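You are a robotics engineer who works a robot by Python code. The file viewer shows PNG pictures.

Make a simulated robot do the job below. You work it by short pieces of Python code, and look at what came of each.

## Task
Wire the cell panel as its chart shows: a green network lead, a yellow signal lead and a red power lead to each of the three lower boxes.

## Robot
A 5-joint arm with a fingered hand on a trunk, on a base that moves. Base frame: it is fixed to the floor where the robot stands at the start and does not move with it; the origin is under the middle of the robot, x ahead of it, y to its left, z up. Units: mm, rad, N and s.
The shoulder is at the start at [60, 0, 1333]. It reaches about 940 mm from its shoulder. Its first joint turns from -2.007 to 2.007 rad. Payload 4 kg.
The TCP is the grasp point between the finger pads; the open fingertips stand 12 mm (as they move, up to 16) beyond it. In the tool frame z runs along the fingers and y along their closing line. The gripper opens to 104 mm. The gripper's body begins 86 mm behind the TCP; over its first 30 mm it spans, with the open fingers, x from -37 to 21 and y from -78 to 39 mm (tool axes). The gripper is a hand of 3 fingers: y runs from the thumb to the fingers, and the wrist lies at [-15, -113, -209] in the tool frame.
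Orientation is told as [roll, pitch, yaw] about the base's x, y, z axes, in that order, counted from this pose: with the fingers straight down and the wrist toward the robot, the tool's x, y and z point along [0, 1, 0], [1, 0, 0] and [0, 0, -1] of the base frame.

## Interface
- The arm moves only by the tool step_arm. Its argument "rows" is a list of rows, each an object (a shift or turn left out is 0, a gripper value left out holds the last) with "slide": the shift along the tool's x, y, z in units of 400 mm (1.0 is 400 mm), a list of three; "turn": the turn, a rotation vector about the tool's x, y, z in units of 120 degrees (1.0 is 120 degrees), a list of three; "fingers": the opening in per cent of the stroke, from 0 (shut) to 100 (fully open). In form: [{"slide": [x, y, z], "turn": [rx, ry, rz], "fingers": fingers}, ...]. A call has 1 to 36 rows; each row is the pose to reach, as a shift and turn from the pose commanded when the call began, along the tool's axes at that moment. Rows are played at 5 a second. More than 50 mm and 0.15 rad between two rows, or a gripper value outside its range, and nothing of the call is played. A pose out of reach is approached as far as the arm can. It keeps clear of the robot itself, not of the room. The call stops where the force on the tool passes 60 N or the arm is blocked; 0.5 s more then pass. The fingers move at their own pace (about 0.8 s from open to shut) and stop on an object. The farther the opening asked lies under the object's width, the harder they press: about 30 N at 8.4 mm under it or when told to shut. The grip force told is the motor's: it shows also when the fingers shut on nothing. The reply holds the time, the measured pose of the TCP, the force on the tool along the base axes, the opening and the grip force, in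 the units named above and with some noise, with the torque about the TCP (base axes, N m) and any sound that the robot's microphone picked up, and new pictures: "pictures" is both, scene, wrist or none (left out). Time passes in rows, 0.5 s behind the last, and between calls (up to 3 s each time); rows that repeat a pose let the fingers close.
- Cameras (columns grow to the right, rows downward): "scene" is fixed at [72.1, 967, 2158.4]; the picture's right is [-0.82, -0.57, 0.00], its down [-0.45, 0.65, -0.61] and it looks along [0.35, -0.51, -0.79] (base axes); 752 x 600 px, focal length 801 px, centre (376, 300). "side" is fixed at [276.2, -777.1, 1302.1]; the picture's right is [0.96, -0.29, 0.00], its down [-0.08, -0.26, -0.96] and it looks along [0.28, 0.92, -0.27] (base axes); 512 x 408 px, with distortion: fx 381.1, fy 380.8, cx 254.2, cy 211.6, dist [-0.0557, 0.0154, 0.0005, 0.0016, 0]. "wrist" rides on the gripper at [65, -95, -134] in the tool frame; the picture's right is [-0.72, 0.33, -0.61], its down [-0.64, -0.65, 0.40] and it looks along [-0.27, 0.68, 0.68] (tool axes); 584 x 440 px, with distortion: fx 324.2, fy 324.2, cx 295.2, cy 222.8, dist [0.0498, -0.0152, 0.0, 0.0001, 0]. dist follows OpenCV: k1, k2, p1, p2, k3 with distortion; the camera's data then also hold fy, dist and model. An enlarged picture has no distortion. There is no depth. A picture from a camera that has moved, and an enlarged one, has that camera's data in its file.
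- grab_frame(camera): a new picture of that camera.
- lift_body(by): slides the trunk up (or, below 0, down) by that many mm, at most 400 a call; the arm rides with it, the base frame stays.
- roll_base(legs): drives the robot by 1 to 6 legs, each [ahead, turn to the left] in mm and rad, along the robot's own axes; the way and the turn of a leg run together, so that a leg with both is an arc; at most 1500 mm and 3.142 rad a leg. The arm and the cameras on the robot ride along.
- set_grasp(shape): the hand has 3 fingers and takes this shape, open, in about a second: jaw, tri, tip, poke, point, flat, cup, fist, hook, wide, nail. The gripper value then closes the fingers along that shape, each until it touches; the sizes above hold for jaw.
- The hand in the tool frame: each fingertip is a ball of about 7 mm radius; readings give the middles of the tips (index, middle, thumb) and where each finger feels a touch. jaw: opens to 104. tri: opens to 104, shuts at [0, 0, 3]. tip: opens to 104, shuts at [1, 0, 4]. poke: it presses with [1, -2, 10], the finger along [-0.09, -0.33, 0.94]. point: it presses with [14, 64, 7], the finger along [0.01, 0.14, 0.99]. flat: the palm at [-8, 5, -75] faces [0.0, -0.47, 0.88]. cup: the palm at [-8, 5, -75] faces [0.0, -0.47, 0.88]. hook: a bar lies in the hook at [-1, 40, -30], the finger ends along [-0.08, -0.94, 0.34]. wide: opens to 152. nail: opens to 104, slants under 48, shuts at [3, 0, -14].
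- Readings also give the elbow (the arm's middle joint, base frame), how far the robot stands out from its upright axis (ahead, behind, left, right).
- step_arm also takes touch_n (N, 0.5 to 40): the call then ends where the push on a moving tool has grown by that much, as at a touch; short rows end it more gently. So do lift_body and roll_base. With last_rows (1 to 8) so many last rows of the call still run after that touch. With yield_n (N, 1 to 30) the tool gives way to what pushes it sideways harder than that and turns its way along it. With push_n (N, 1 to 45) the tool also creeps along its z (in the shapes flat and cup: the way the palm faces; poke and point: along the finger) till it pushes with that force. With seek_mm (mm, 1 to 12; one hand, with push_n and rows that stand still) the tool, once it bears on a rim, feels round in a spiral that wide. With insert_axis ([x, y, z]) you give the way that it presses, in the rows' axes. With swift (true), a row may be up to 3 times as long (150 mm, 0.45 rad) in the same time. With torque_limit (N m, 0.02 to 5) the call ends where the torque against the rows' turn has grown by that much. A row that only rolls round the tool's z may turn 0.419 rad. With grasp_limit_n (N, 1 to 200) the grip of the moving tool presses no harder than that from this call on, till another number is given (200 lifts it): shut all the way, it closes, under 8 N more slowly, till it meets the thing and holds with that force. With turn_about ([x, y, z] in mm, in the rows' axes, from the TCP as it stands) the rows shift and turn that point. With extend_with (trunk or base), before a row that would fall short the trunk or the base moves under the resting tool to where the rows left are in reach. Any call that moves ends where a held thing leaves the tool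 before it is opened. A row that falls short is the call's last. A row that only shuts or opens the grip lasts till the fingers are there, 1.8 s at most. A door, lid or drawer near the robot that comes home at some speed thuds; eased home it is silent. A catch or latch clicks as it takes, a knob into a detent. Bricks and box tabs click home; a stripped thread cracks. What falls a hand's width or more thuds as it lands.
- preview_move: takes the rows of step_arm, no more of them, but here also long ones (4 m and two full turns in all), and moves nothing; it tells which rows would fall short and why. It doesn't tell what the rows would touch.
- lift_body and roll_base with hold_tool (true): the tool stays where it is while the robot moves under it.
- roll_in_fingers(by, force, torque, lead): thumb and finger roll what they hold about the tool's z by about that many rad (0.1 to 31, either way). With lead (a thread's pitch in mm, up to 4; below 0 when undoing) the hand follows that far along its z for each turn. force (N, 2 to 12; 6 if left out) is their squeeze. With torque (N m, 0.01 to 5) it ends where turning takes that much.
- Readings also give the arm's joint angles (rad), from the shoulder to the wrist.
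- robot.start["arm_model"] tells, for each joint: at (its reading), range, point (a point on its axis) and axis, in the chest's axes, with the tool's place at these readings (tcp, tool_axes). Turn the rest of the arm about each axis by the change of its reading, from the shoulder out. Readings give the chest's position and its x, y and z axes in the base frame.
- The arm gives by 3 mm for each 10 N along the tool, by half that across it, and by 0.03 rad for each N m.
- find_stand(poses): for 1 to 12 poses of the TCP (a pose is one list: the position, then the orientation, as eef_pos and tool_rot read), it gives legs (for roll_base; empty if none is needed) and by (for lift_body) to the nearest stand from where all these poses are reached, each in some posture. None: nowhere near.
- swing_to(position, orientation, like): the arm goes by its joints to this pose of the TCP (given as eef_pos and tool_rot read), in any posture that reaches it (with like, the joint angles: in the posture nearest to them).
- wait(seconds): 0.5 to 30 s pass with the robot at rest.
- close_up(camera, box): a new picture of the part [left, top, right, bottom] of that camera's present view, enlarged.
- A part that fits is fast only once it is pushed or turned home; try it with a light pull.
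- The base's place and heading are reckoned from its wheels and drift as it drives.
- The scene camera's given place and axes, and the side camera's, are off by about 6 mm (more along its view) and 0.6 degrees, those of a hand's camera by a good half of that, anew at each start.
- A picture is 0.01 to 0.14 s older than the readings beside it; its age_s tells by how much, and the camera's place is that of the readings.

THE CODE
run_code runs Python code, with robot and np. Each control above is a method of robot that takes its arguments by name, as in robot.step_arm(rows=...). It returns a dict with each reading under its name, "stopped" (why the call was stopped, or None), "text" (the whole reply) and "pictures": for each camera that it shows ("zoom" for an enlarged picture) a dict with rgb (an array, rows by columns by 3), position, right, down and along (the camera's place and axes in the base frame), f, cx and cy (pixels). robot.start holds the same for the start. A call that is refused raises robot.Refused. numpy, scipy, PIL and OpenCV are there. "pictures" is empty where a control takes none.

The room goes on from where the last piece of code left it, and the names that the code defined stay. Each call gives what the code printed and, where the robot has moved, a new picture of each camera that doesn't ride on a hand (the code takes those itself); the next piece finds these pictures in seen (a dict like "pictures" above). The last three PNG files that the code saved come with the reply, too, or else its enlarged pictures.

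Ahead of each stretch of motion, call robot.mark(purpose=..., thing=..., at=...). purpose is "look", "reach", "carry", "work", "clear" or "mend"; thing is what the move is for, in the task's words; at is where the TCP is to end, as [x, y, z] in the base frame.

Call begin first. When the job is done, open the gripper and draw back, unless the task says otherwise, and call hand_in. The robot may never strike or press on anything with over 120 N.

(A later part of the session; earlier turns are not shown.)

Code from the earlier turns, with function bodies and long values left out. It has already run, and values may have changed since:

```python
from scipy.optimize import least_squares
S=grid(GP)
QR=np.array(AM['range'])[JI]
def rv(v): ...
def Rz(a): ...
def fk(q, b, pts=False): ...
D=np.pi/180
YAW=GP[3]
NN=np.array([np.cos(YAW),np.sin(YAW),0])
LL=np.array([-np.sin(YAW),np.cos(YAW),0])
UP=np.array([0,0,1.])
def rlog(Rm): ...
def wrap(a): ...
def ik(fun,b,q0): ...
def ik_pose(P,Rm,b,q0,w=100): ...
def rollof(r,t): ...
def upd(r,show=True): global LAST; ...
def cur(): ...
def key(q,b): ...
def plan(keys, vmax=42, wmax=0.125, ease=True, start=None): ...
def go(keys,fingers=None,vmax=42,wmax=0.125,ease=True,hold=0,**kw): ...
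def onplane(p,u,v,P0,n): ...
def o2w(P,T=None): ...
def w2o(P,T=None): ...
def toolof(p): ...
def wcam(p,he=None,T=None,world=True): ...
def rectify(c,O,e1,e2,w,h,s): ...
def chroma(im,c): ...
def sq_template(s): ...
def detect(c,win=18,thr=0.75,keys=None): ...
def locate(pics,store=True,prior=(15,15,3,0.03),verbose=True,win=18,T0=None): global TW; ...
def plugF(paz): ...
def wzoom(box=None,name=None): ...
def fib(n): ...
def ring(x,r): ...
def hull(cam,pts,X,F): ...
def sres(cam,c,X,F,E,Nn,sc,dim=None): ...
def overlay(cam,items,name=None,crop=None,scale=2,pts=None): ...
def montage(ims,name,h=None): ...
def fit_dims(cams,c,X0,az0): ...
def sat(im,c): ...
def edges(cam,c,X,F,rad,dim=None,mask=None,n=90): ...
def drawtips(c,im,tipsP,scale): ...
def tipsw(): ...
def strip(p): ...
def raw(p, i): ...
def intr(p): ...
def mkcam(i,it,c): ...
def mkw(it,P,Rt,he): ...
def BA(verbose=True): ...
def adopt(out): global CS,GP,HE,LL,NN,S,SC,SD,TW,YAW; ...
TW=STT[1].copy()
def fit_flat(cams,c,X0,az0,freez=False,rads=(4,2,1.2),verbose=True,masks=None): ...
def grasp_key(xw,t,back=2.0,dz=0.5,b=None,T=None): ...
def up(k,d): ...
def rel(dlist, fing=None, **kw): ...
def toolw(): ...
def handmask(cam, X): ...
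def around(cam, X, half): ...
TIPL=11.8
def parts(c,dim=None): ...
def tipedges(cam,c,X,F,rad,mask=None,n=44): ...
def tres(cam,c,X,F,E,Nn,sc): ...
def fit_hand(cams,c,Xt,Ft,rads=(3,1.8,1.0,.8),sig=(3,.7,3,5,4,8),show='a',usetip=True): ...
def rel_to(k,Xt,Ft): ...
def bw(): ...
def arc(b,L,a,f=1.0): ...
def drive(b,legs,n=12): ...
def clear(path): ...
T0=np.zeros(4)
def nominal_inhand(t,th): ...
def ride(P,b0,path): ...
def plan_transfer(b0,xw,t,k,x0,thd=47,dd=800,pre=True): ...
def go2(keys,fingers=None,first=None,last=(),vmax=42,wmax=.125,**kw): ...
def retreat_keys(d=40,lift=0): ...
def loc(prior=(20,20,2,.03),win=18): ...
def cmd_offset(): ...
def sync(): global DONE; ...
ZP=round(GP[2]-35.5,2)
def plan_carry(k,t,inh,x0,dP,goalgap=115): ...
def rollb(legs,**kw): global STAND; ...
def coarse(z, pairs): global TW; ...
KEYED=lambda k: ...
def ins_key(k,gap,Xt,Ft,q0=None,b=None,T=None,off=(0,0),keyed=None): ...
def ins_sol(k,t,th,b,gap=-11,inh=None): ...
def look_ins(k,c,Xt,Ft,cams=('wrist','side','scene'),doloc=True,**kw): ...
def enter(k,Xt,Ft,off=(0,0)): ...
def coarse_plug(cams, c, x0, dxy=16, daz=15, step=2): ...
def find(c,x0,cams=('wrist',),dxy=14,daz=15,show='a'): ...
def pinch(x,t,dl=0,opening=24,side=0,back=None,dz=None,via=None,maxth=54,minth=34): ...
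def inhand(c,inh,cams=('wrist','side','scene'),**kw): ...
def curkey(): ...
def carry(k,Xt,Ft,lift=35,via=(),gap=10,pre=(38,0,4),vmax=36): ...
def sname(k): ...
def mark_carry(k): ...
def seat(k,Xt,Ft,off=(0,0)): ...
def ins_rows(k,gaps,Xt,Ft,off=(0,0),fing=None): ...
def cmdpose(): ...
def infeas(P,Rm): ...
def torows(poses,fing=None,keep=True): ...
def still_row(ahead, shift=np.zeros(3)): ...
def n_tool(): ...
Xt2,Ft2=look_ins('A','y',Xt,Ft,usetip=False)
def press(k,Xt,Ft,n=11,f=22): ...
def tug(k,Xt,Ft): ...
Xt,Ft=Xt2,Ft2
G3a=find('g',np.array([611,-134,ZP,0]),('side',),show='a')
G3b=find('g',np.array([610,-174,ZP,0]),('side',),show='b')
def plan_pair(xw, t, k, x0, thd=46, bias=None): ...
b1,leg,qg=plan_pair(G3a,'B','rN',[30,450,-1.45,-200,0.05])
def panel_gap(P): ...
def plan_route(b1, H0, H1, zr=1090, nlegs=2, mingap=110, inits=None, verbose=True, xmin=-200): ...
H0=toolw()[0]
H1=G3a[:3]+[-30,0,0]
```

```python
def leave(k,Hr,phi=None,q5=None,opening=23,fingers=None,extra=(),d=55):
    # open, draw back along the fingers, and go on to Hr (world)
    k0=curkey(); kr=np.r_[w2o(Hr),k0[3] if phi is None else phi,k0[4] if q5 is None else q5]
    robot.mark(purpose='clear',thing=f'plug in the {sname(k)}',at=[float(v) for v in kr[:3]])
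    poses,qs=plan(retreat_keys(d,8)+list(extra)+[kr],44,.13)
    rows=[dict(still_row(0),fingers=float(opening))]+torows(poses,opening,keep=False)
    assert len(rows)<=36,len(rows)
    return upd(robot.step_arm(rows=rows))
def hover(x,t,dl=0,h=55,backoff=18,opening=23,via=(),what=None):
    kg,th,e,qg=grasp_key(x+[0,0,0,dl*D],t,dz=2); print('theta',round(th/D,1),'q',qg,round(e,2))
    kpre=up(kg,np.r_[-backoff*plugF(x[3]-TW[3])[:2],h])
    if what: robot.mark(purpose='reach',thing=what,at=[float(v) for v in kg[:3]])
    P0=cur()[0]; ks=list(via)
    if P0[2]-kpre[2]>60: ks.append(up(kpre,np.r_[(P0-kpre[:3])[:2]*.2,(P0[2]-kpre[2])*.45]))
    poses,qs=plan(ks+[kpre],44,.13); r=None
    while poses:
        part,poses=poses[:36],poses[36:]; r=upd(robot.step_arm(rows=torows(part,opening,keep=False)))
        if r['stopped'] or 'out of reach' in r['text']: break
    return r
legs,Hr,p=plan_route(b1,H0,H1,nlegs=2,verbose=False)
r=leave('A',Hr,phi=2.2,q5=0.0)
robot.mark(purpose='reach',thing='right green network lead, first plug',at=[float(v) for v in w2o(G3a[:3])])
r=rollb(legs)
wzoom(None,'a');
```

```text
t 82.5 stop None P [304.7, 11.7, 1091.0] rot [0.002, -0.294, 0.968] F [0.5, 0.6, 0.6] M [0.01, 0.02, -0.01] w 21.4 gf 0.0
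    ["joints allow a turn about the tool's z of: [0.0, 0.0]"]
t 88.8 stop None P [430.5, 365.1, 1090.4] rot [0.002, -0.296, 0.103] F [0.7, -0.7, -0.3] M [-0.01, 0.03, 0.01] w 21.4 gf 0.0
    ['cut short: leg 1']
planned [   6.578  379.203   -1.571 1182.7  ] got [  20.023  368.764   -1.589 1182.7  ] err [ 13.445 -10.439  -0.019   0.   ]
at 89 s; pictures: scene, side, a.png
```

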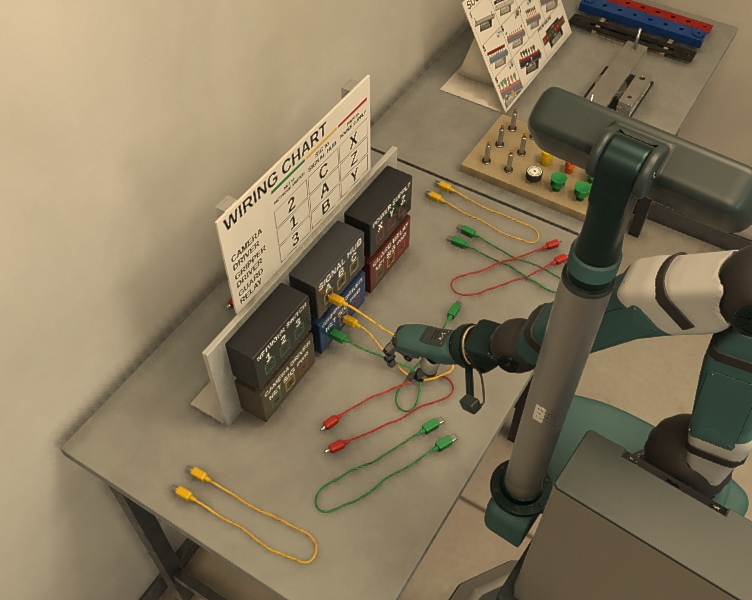

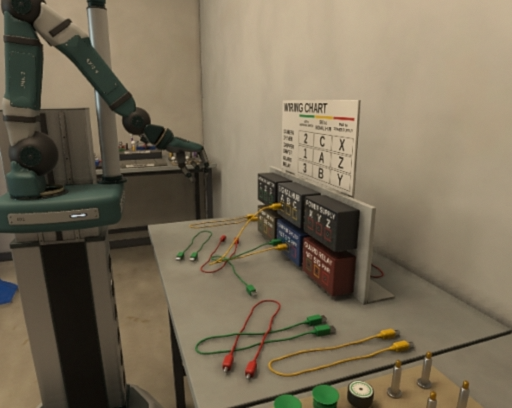

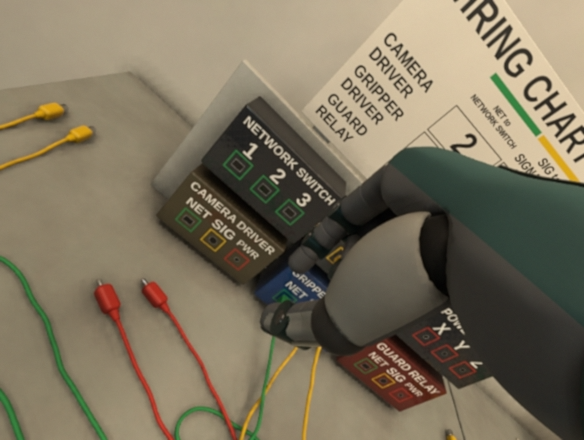

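```python
loc(prior=(25,25,2,.03),win=20); print(bw())
kg,th,e,qg=grasp_key(G3a,'B',dz=2); print(th/D)
k0=curkey(); via=np.r_[w2o([490,90,1060]),(k0[3]+kg[3])/2,kg[4]*.6]
r=hover(G3a,'B',via=[via],opening=22)
loc(prior=(6,6,2,.01),win=10); G3a=find('g',G3a,('wrist','side')); wzoom(None,'b');
```

```text
locate: shift [-1.313 -8.384 -0.686 -0.003] sockets [['1', '2', '3', 'cN', 'cS'], ['2', '3'], ['3', 'cN', 'cS', 'cP'], ['3', 'X', 'Y', 'Z', 'rN', 'rS']] rms 0.25 T [ 5.418 -2.402 -0.718 -0.026]
[  18.576  361.178   -1.592 1182.7  ]
49.026738644160694
theta 49.0 q [-0.906  1.16   1.491 -0.528  1.089] 0.0
PLAN WARNING 0.891081209279605 [-1.643 -0.042  1.626 -0.557  0.029] [-0.888  1.001  2.566 -0.321  1.089]
t 89.7 stop None P [432.7, 341.7, 1090.0] rot [0.043, -0.29, -0.001] F [0.3, -0.1, -0.5] M [0.0, -0.02, -0.04] w 20.5 gf 0.1
    ['out of reach, approached as far as the arm can: row 2 (row 2: joint 3 at its end (1 is at the shoulder); short by 13.0 mm and 0.052 rad)', "joints allow a turn about the tool's z of: [0.0, 0.0]"]
locate: shift [ 2.55   0.225  1.224 -0.003] sockets [['1', '2', '3', 'cN', 'cS'], ['3'], ['cN', 'cS', 'cP'], ['Z']] rms 0.35 T [ 6.976 -1.403  0.506 -0.029]
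g [ 607.008 -128.446  858.621] az 12.6 med 0.57 rms 0.73 [4, 58]
   score 0.43 moved [-0.3 -0.2]
at 90 s; pictures: scene, side, a.png, b.png
```

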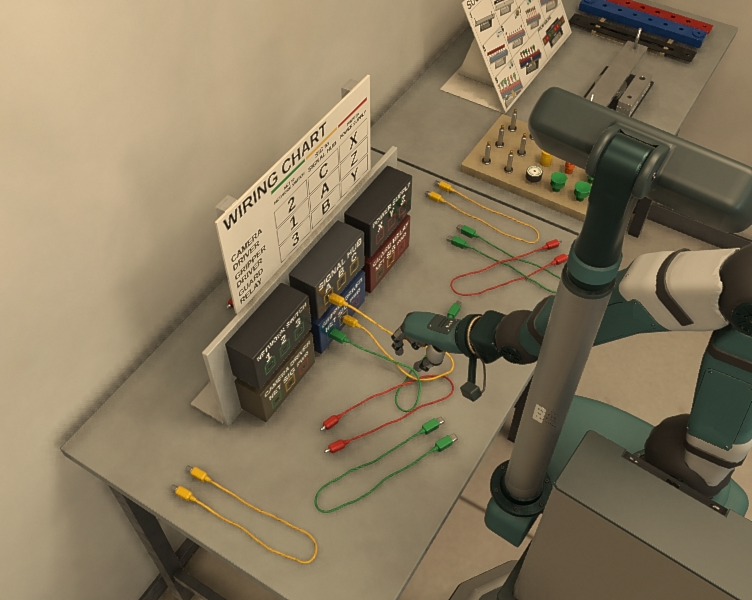

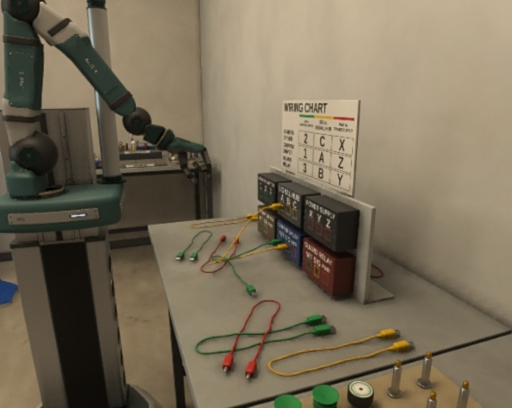

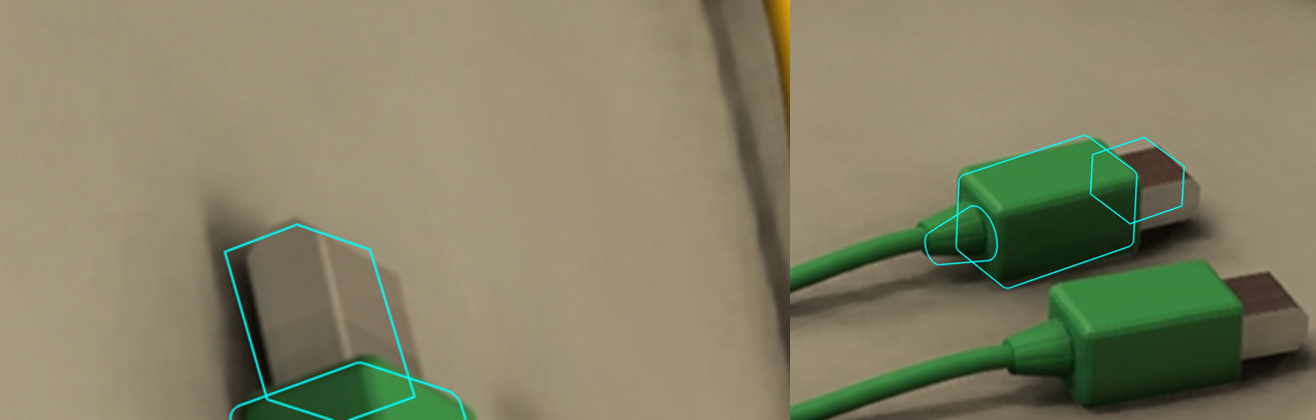

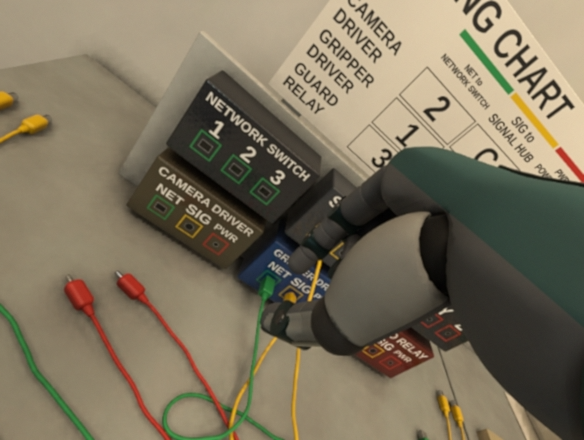

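```python
_plan0=plan
def plan(keys,vmax=42,wmax=0.125,ease=True,start=None):
    poses,qs=_plan0(keys,vmax,wmax,ease,start); b=cur()[3] if start is None else start[3]
    err=max(np.linalg.norm(fk(q,b)[0]-p[0]) for q,p in zip(qs,poses))
    assert err<0.3 and (qs[2:]>QR[:,0]+.02).all() and (qs[2:]<QR[:,1]-.02).all(),'path out of reach'
    return poses,qs
G3a=find('g',np.array([607.3,-128.2,ZP,4*D]),('side',),show=None)
kg,th,e,qg=grasp_key(G3a,'B',dz=2); k0=curkey()
via=np.r_[w2o([505,170,1085]),2.3,kg[4]*.45]
r=hover(G3a,'B',via=[via],opening=22)
loc(prior=(6,6,2,.01),win=10); G3a=find('g',G3a,('wrist','side')); wzoom(None,'b');
```

```text
g [ 607.375 -128.336  858.62 ] az 4.5 med 0.03 rms 0.07 [65]
   score 0.92 moved [ 0.1 -0.1]
theta 51.1 q [-0.905  1.171  1.5   -0.575  1.119] 0.0
t 93.8 stop None P [579.0, -112.4, 917.6] rot [0.895, -0.001, -1.484] F [0.6, 1.4, -0.5] M [-0.02, 0.01, -0.05] w 21.2 gf 0.1
    ["joints allow a turn about the tool's z of: [0.0, 0.0]"]
too few sockets
g [ 607.988 -128.96   858.62 ] az 17.5 med 0.67 rms 0.86 [17, 53]
   score 0.56 moved [ 0.6 -0.6]
at 94 s; pictures: scene, side, a.png, b.png
```

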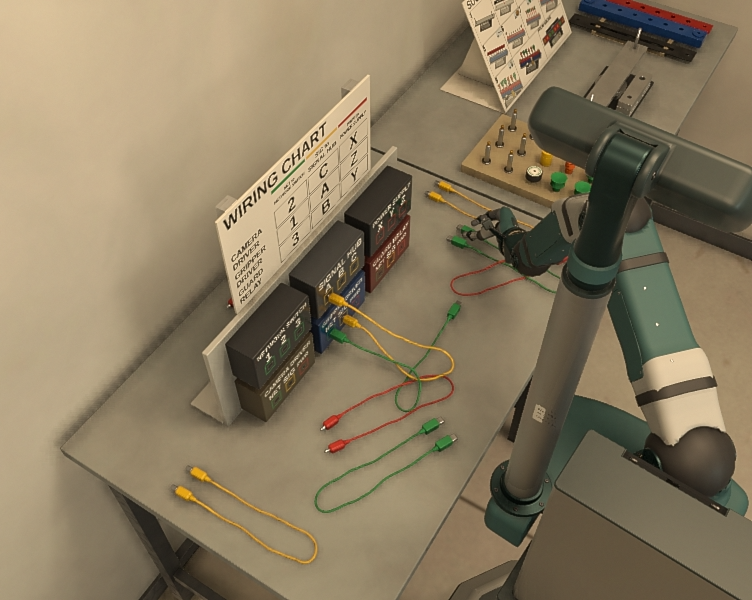

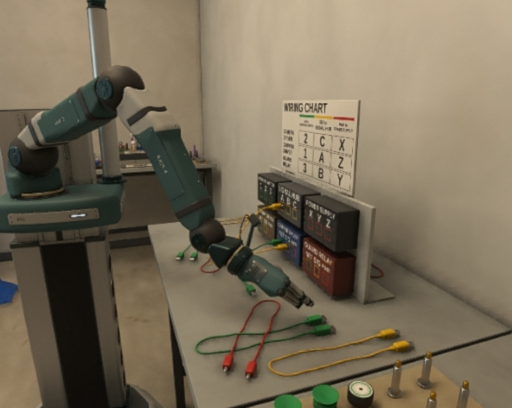

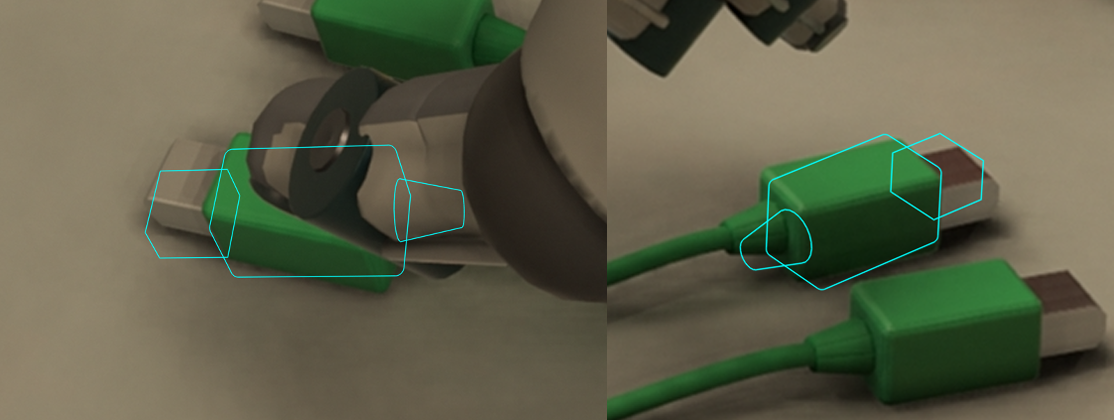

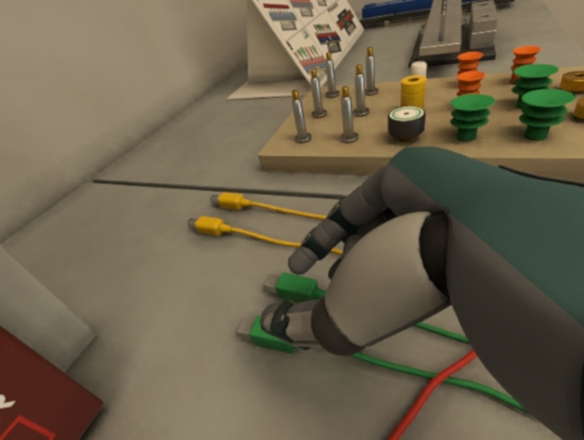

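```python
def fit_xy(cam,c,x0,rads=(4,2.5,1.5,1),sigaz=1.5):
    x=x0.copy(); m=handmask(cam,x0[:3])
    for rad in rads:
        e=edges(cam,c,x[:3],Rz(x[3]),rad,mask=m)
        def f(v):
            r=sres(cam,c,np.r_[v[:2],x0[2]],Rz(v[2]),*e); fs=.2*rad
            return np.r_[np.sign(r)*fs*np.sqrt(np.log1p((r/fs)**2))/.35,(v[:2]-x0[:2])/8,(v[2]-x0[3])/(sigaz*D)]
        s=least_squares(f,x[[0,1,3]],x_scale=[1,1,.05]); x=np.r_[s.x[:2],x0[2],s.x[2]]
    sd=np.sqrt(np.diag(np.linalg.inv(s.jac.T@s.jac)))
    print('wrist fit: d',(x-x0)[:2].round(1),'az',round(x[3]/D,1),'sd',sd[:2].round(2),'n',len(e[0])); return x,e
def refine(c,x0,show='a',**kw):
    cw=around('wrist',x0[:3],45); x,e=fit_xy(cw,c,x0,**kw)
    if show: overlay(cw,[(c,x[:3],Rz(x[3]))],show,crop=220,scale=1.5,pts=e[0])
    return x
cs=[around('side',G3a[:3],50),around('scene',G3a[:3],50)]
G3a=fit_flat(cs[:1],'g',np.array([607.4,-128.3,ZP]),4.5*D); G3b=fit_flat(cs[:1],'g',G3b[:3],G3b[3])
ga=refine('g',G3a); gb=refine('g',G3b,'b')
```

```text
g [ 607.33  -128.354  858.62 ] az 5.3 med 0.04 rms 0.08 [65]
g [ 606.617 -167.613  858.62 ] az -0.0 med 0.07 rms 0.1 [65]
wrist fit: d [ 1.3 -0.7] az 5.2 sd [0.22 0.13] n 33
wrist fit: d [ 1. -1.] az -0.3 sd [0.18 0.15] n 25
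at 94 s; pictures: a.png, b.png
```

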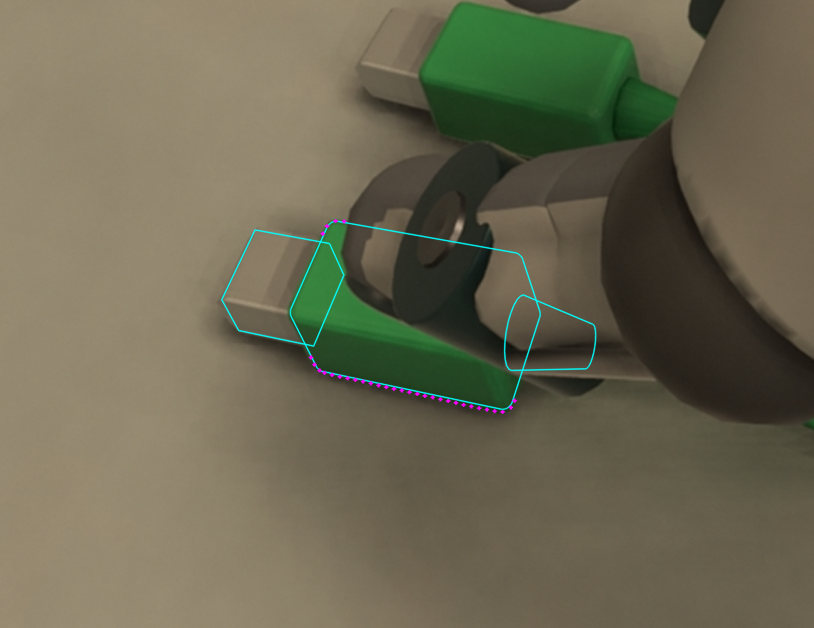

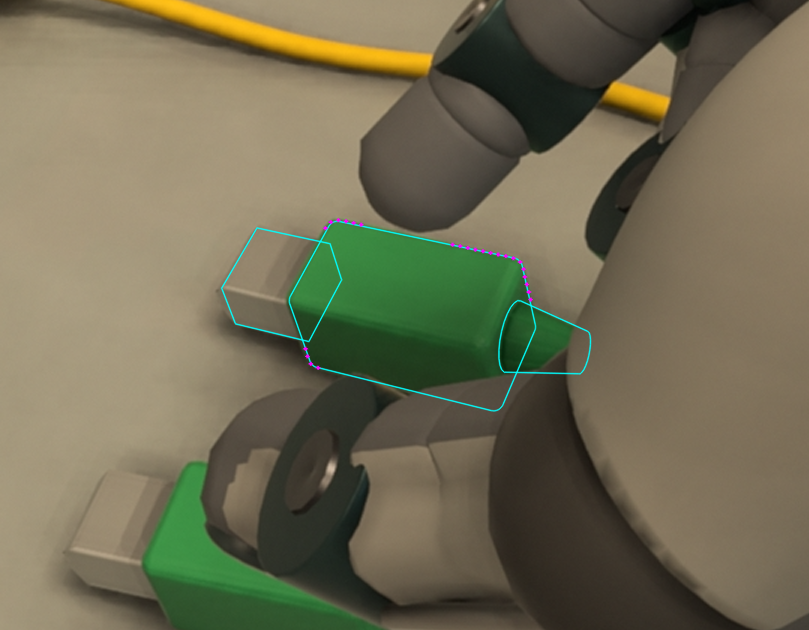

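```python
inh=pinch(ga,'B',dl=1.5,opening=22,side=1.2,back=2.5)
Xt,Ft=inhand('g',inh,cams=('wrist','side','scene'))
dP=np.array([-25,10,75.])
xl=plan_carry('rN','B',(Xt,Ft),[-290,-.1],dP,goalgap=100)
```

```text
theta 46.5
down: F [-0.5, -1.1, 2.2] touch [None, None, [-5.7, -22.4, 11.9]] err [ 1.  -1.8  1.4] None
shut: F [-0.1, -0.2, 2.2] gf 21.7 w 6.6 touch [[0.8, 8.7, 4.8], None, [-1.4, -12.1, 7.5]] [[-0.3, 12.7, 4.8], [-9.5, -3.9, -47.1], [1.1, -15.3, 4.1]]
in hand [ 1.71 -1.17  5.86] d roll,yaw,pitch [-0.5 -0.5  0. ] sd [0.31 0.37 0.55] [1.8 0.7 0.9] shift [-1.7  1.1  0.3  2.1] n [(35, 17), (5, 24), (34, 24)] p_tool [0.688 0.021 0.725] tip [19.9 -0.6 25. ]
leg [-285.103    0.022] roll 0.13 qi [-0.841  1.305  0.984 -0.13   1.059] b2 [  24.648  647.421   -1.573 1182.7  ] clear 36.0 xmin 21.0 hand [[579.0, -121.0], [584.0, -47.0], [587.0, 27.0], [591.0, 102.0], [594.0, 176.0]]
at 96 s; pictures: scene, side, a.png
```

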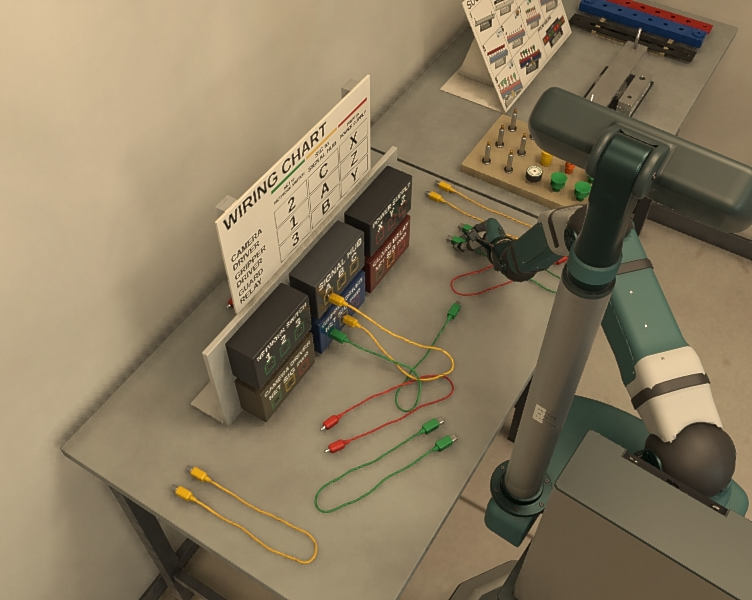

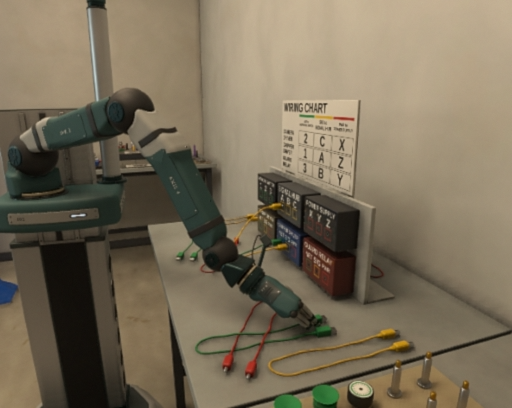

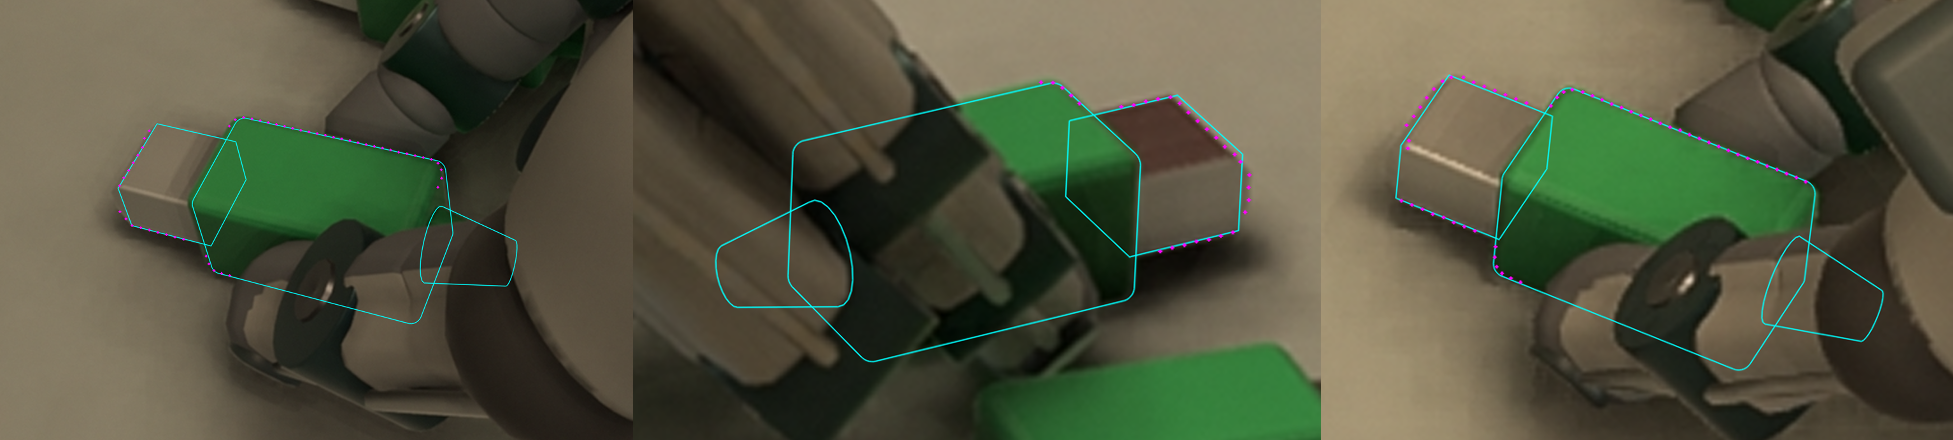

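```python
dP=np.array([-38,-65,72.])
xl=plan_carry('rN','B',(Xt,Ft),xl,dP,goalgap=100)
mark_carry('rN'); k0=curkey()
r=go2([up(k0,[-3,-2,26]),up(k0,dP)],vmax=30)
r=rollb([xl])
loc(prior=(15,15,2,.02),win=16); print(bw(),toolw()[0])
Xt,Ft=inhand('g',(Xt,Ft)); ki,qi,e,ro=ins_key('rN',-11,Xt,Ft); print(qi,e,ro/D); wzoom(None,'b');
```

```text
leg [-286.939    0.037] roll 0.05 qi [-0.826  1.312  0.968 -0.123  1.058] b2 [  22.512  649.268   -1.558 1182.7  ] clear 38.0 xmin 21.0 hand [[566.0, -196.0], [573.0, -119.0], [579.0, -43.0], [584.0, 34.0], [588.0, 111.0]]
t 97.9 stop None P [562.9, -175.0, 933.0] rot [0.809, -0.003, -1.527] F [-0.8, -0.8, -1.0] M [-0.01, -0.02, -0.04] w 11.2 gf 13.7
    ['touch: [[1.1, 7.8, 4.6], -, [1.4, -8.2, 3.5]]', "joints allow a turn about the tool's z of: [0.0, 0.0]"]
t 104.2 stop stopped in leg 1: the robot was blocked (the scanner: something stands in the base's way); the commanded pose is now the measured one P [574.0, 55.6, 932.3] rot [0.811, -0.003, -1.497] F [0.0, -0.7, -0.4] M [-0.03, 0.01, 0.01] w 11.2 gf 12.9
    ['touch: [[0.6, 7.6, 4.6], -, [0.5, -7.8, 2.6]]', 'stops so far: 1', "stopped in leg 1: the robot was blocked (the scanner: something stands in the base's way); the commanded pose is now the measured one"]
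planned [  22.877  649.056   -1.558 1182.7  ] got [  23.459  576.562   -1.565 1183.8  ] err [  0.581 -72.494  -0.007   1.1  ]
locate: shift [-2.465 -2.627  0.164 -0.005] sockets [['X', 'Y', 'Z'], [], ['rN', 'rS', 'rP'], []] rms 0.69 T [ 3.832 -1.414  0.67  -0.034]
[  23.223  576.46    -1.57  1183.8  ] [579.374  34.904 932.97 ]
in hand [ 2.3  -0.55  5.59] d roll,yaw,pitch [ 2.1  1.1 -2.5] sd [0.21 0.33 0.49] [1.4 0.5 0.4] shift [0.3 0.2 0.  0. ] n [(35, 20), (23, 19), (0, 0)] p_tool [0.719 0.002 0.695] tip [21.3 -0.5 23.9]
[-0.905  1.192  1.232 -0.244  1.074] 1.5158650160316745 3.575306108251708
at 104 s; pictures: scene, side, a.png, b.png
```

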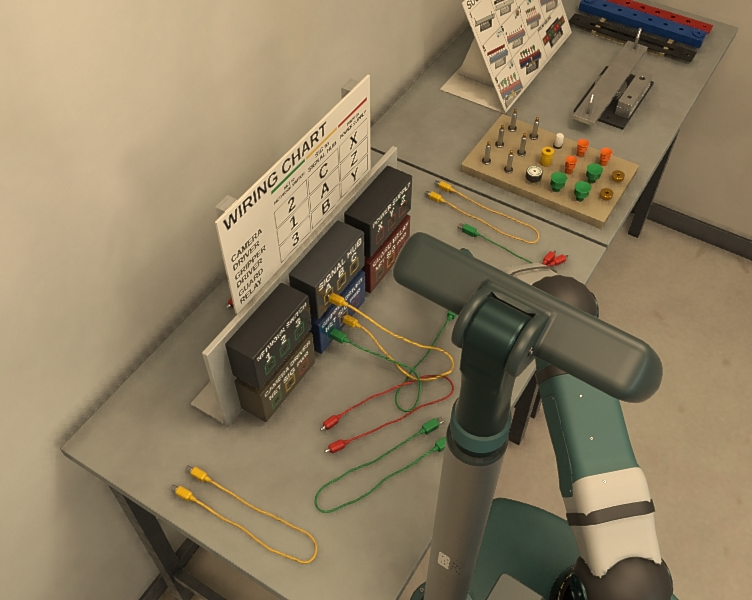

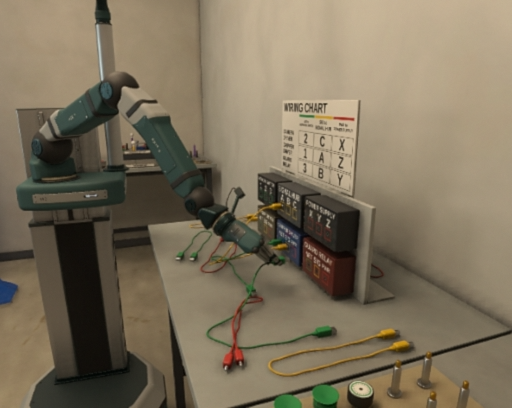

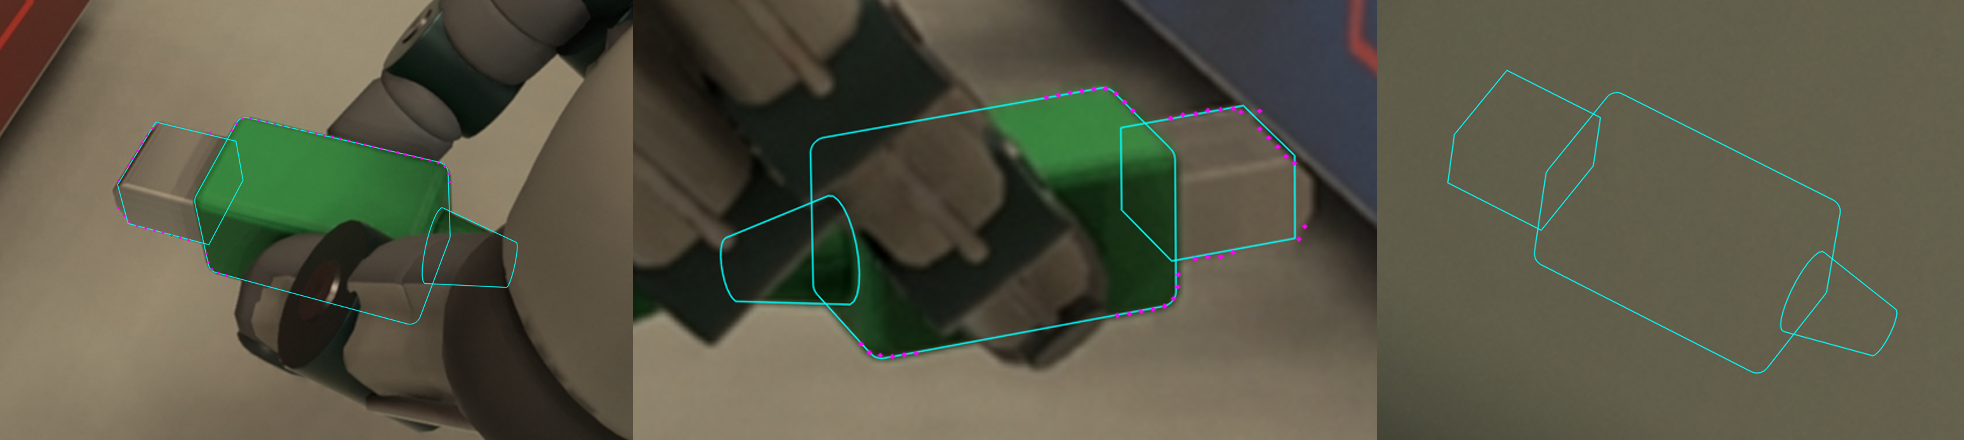

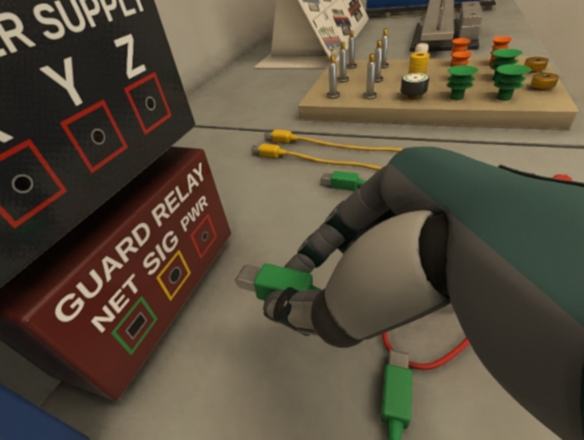

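```python
b0=bw(); print('clear now',clear(np.array([b0])))
for a,L in((.25,-50),(.25,-65),(.3,-55),(.3,-70)):
    p=drive(b0,[[0,a],[L,0]]); ki,qi,e,ro=ins_sol('rN','B',None,p[-1],inh=(Xt,Ft)); print(a,L,p[-1],'clear',clear(p[-6:]).round(1),'roll',round(ro/D,1),qi)
```

```text
clear now 41.006032160034806
0.25 -50 [  10.821  624.898   -1.32  1183.8  ] clear 46.7 roll 8.4 [-0.606  1.264  1.014 -0.013  1.117]
0.25 -65 [   7.1    639.429   -1.32  1183.8  ] clear 48.5 roll 7.4 [-0.596  1.306  0.932  0.016  1.1  ]
0.3 -55 [   6.935  628.993   -1.27  1183.8  ] clear 48.9 roll 8.0 [-0.553  1.277  0.989 -0.005  1.111]
0.3 -70 [   2.493  643.32    -1.27  1183.8  ] clear 51.1 roll 7.1 [-0.543  1.322  0.899  0.029  1.096]
at 104 s; pictures: none, as the robot has not moved
```

```python
LEGS=[(364,628),(396,-243),(400,-355),(915,655)]   # a little nearer, after the scanner stop
r=upd(robot.roll_base(legs=[[0,0.25]],hold_tool=True)); print(bw())
r=rollb([[-88,0]])
loc(prior=(15,15,2,.02),win=16); print(bw(),toolw()[0])
Xt,Ft=inhand('g',(Xt,Ft),cams=('wrist','side')); ki,qi,e,ro=ins_key('rN',-11,Xt,Ft); print(qi,e,ro/D); wzoom(None,'b');
```

```text
t 107.0 stop stopped in leg 1: the robot was blocked (the scanner: something stands in the base's way); the commanded pose is now the measured one P [574.0, 55.1, 932.0] rot [0.81, 0.0, -1.499] F [0.1, 0.2, 0.2] M [-0.03, 0.01, -0.05] w 11.2 gf 13.5
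    ['touch: [[1.1, 7.8, 3.8], -, [0.9, -7.8, 2.6]]', 'stops so far: 2', "stopped in leg 1: the robot was blocked (the scanner: something stands in the base's way); the commanded pose is now the measured one"]
[  23.223  576.46    -1.554 1183.8  ]
t 109.1 stop stopped in leg 1: the robot was blocked (the scanner: something stands in the base's way); the commanded pose is now the measured one P [574.9, 57.4, 932.0] rot [0.81, 0.0, -1.499] F [-0.2, -0.5, 0.1] M [0.0, 0.0, 0.02] w 12.1 gf 12.9
    ['touch: [[1.6, 7.6, 4.1], -, [1.6, -7.7, 3.1]]', 'stops so far: 3', "stopped in leg 1: the robot was blocked (the scanner: something stands in the base's way); the commanded pose is now the measured one"]
planned [  21.729  664.448   -1.554 1183.8  ] got [  23.007  578.969   -1.554 1182.9  ] err [  1.278 -85.479   0.     -0.9  ]
locate: shift [-1.286 -0.452  0.014  0.003] sockets [['X', 'Y', 'Z'], [], ['rN', 'rS', 'rP'], []] rms 0.69 T [ 2.927 -3.328  0.684 -0.031]
[  20.475  577.107   -1.551 1182.9  ] [579.319  36.376 932.684]
in hand [ 2.34 -0.64  5.57] d roll,yaw,pitch [ 0.8 -0.4  0.7] sd [0.21 0.32 0.47] [1.5 0.5 0.3] shift [0.1 0.1] n [(38, 20), (22, 18)] p_tool [0.71  0.01  0.704] tip [21.1 -0.4 24.1]
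[-0.887  1.196  1.233 -0.268  1.067] 1.4785124055411365 3.3437494498569134
at 109 s; pictures: scene, side, a.png, b.png
```

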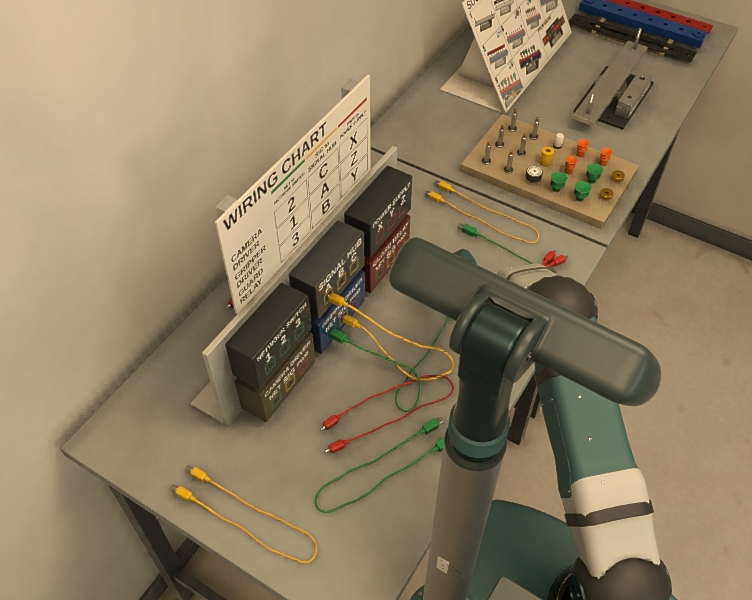

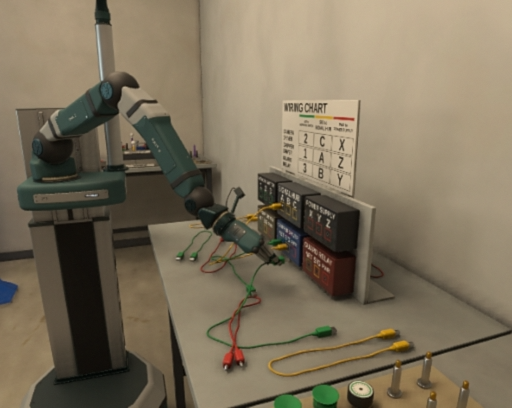

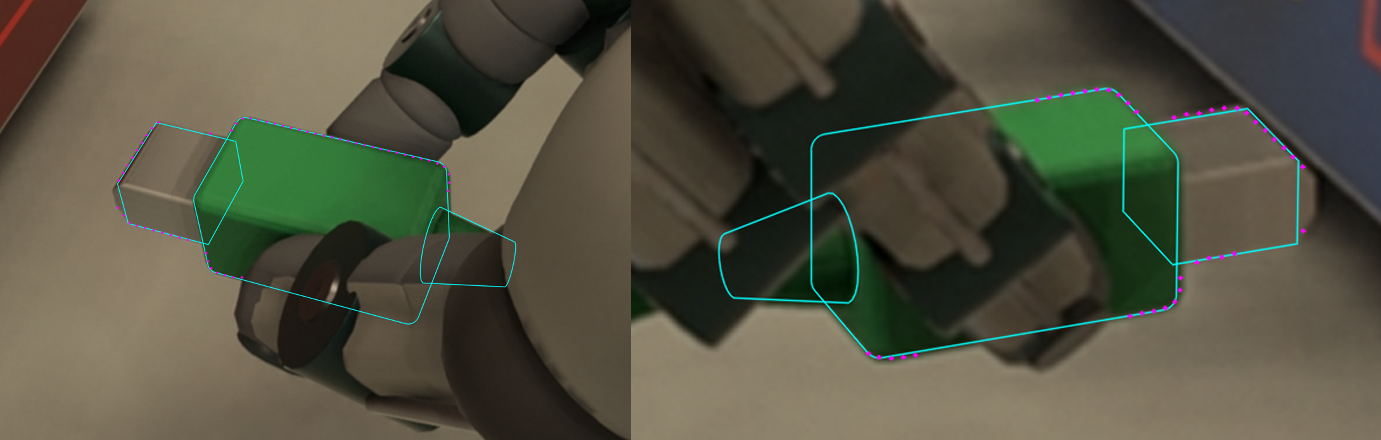

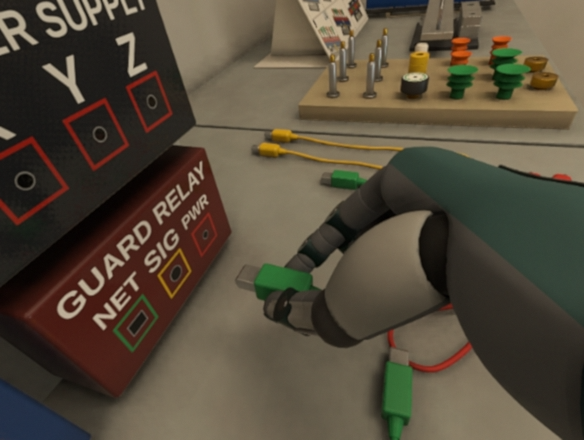

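```python
WK=np.array([20,12,19.])
def ins_res(k,r,Ft,n,keyed):
    p=r@Ft[:,0]; l=np.array([-n[1],n[0],0])
    return np.array([WK[0]*(p@l),(WK[1] if keyed else 20)*p[2],(WK[2] if keyed else 0)*(r@Ft[:,1])[2],20*min(0,p@n)])
def ins_key(k,gap,Xt,Ft,q0=None,b=None,T=None,off=(0,0),keyed=None):
    T=TW if T is None else T; b=cur()[3] if b is None else b; q0=cur()[2] if q0 is None else q0
    keyed=KEYED(k) if keyed is None else keyed
    n=Rz(-T[3])@NN; Pt=w2o(S[k]-gap*NN+off[0]*LL+off[1]*UP,T); tip=Xt+Ft[:,0]*(14.6+TIPL)
    q,e=ik(lambda p,r:np.r_[p+r@tip-Pt,ins_res(k,r,Ft,n,keyed)],b,q0); F=Rz(T[3])@fk(q,b)[1]@Ft
    return key(q,b),q,e,np.arctan2(F[2,1],F[:,1]@LL)
def ins_rows(k,gaps,Xt,Ft,off=(0,0),fing=None):
    P0,R0,q0,b=cur(); qf,_=ik_pose(P0,R0,b,q0); poses=[]; q=qf
    n=Rz(-TW[3])@NN; tip=Xt+Ft[:,0]*(14.6+TIPL); keyed=KEYED(k); Rf=fk(qf,b)[1]
    for i,g in enumerate(gaps):
        Pt=w2o(S[k]-g*NN+off[0]*LL+off[1]*UP)
        q,e=ik(lambda p,r:np.r_[p+r@tip-Pt,ins_res(k,r,Ft,n,keyed),rlog(r@Rf.T)*(3 if keyed else 6)],b,q)
        Rr=fk(q,b)[1]
        if i==0 and len(gaps)>3: Rr=rv(rlog(Rr@Rf.T)*.6)@Rf
        poses.append((Pt-Rr@tip,Rr))
    return torows(poses,fing)
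for g_ in(10,0,-11):
    ki,qi,e,ro=ins_key('rN',g_,Xt,Ft); F=Rz(TW[3]-YAW)@fk(qi,cur()[3])[1]@Ft; print(g_,'yaw',F[1,0]/D,'pitch',F[2,0]/D,'roll',ro/D,e)
ki=ins_key('rN',10,Xt,Ft)[0]; k2=ins_key('rN',38,Xt,Ft,off=(-3,8))[0]
r=go2([k2,ki],vmax=28)
Xt,Ft=look_ins('rN','g',Xt,Ft,cams=('wrist','side'))
```

```text
10 yaw 3.231417906379441 pitch 3.8318260245972366 roll 1.7502620775079145 1.1279776394844618
0 yaw 3.5025903560160936 pitch 4.126786543833491 roll 1.9154067351922799 1.222634681221624
-11 yaw 3.7945734634874886 pitch 4.441243484208928 roll 2.0963543769656723 1.3245560129332294
t 110.5 stop None P [633.3, 87.8, 895.2] rot [0.847, -0.019, -1.427] F [0.5, -0.1, -0.7] M [0.02, -0.01, 0.01] w 10.7 gf 13.8
    ['touch: [[0.8, 7.2, 4.5], -, [1.5, -8.6, 2.5]]', "joints allow a turn about the tool's z of: [0.0, 0.0]", 'stops so far: 3']
locate: shift [ 0.934 -0.039 -1.093 -0.002] sockets [['X', 'Y', 'rS', 'rP'], ['rP'], ['rN', 'rS'], []] rms 0.56 T [ 3.605 -2.472 -0.41  -0.032]
in hand [ 1.99 -0.6   5.67] d roll,yaw,pitch [ 0.7  1.4 -0.1] sd [0.24 0.33 0.48] [2.  0.4 0.4] shift [ 0.3 -0.5] n [(38, 19), (14, 17)] p_tool [ 0.713 -0.015  0.702] tip [20.8 -1.  24.2]
tip vs rN: depth -11.3 left 1.4 up 0.2 | yaw 4.6 pitch up 4.0 roll 2.1
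at 111 s; pictures: scene, side, a.png
```

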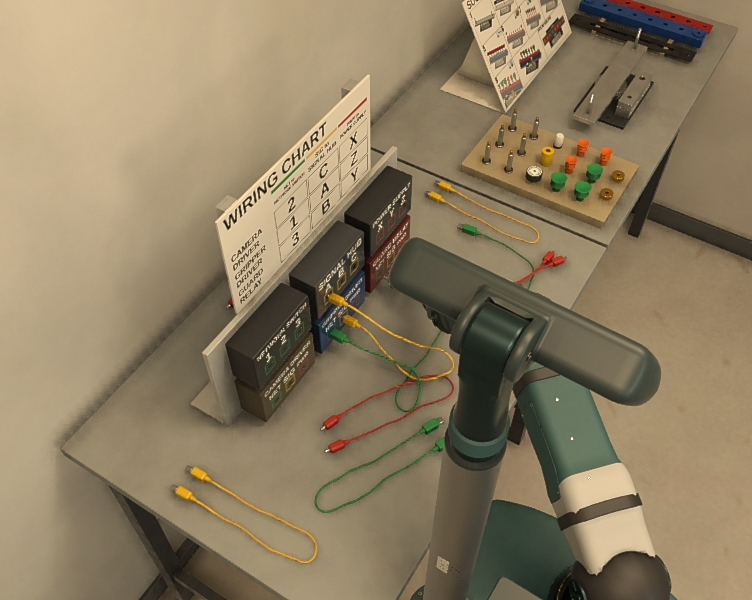

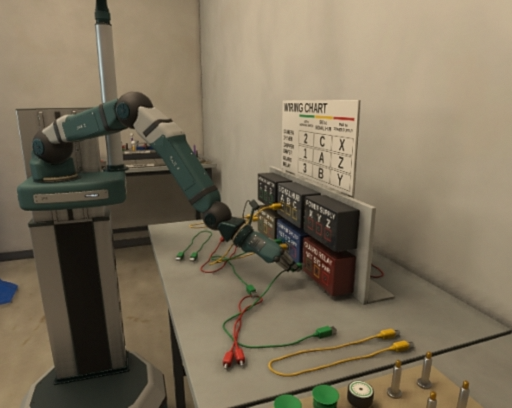

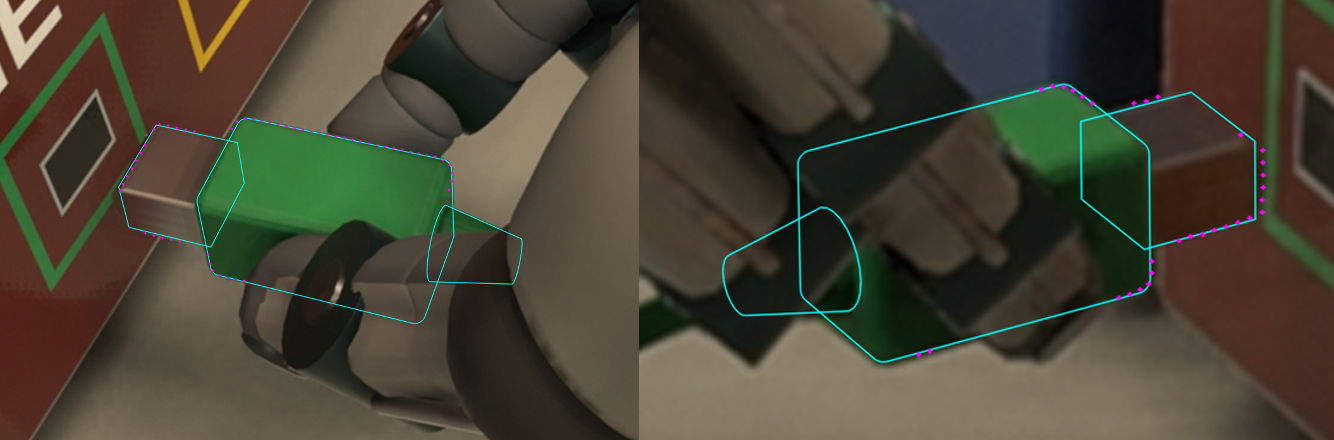

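```python
def press(k,Xt,Ft,n=11,f=22):
    Pw,Rw=toolw(); p=Rw@Ft[:,0]; lat=(p-NN*(p@NN))*26*.75
    sh=Rz(-TW[3])@lat
    rows=[still_row(8,sh*min(1,(i+1)/4)) for i in range(4)]; rows+=[rows[-1]]*(n-4)
    r=upd(robot.step_arm(rows=rows,push_n=f,insert_axis=n_tool()),False)
    snap='snap' in r['text'] or 'click' in r['text']
    print('press: stop',r['stopped'],'F',r['force'],'gf',r['grasp_force'],'w',r['grip_width'],[l for l in r['text'].split('\n') if l.startswith(('heard','out of'))]); return snap,rel_to(k,Xt,Ft)
ok=seat('rN',Xt,Ft); print(ok)
Xt2,Ft2=look_ins('rN','g',Xt,Ft,cams=('wrist','side'),usetip=False)
```

```text
tip vs rN: depth -11.3 left 1.4 up 0.2 | yaw 4.6 pitch up 4.0 roll 2.1
enter: stop True F [-1.3, -0.1, 0.2] gf 20.6 None
tip vs rN: depth 1.4 left -1.0 up -0.8 | yaw 4.5 pitch up 5.1 roll 2.4
NOT ENTERED
False
locate: shift [ 0.403 -0.019  0.157  0.002] sockets [['X', 'Y', 'rS', 'rP'], ['rS', 'rP'], ['rS'], ['rS']] rms 0.35 T [ 4.378 -3.829 -0.252 -0.03 ]
in hand [ 1.87 -0.64  5.47] d roll,yaw,pitch [-0.5  0.6  1.1] sd [0.27 0.37 0.54] [2.6 1.1 1.1] shift [-0.1  0.2] n [(37, 0), (8, 0)] p_tool [ 0.699 -0.026  0.714] tip [20.3 -1.3 24.3]
tip vs rN: depth 1.8 left -0.5 up -1.1 | yaw 5.2 pitch up 4.0 roll 1.8
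at 113 s; pictures: scene, side, a.png
```

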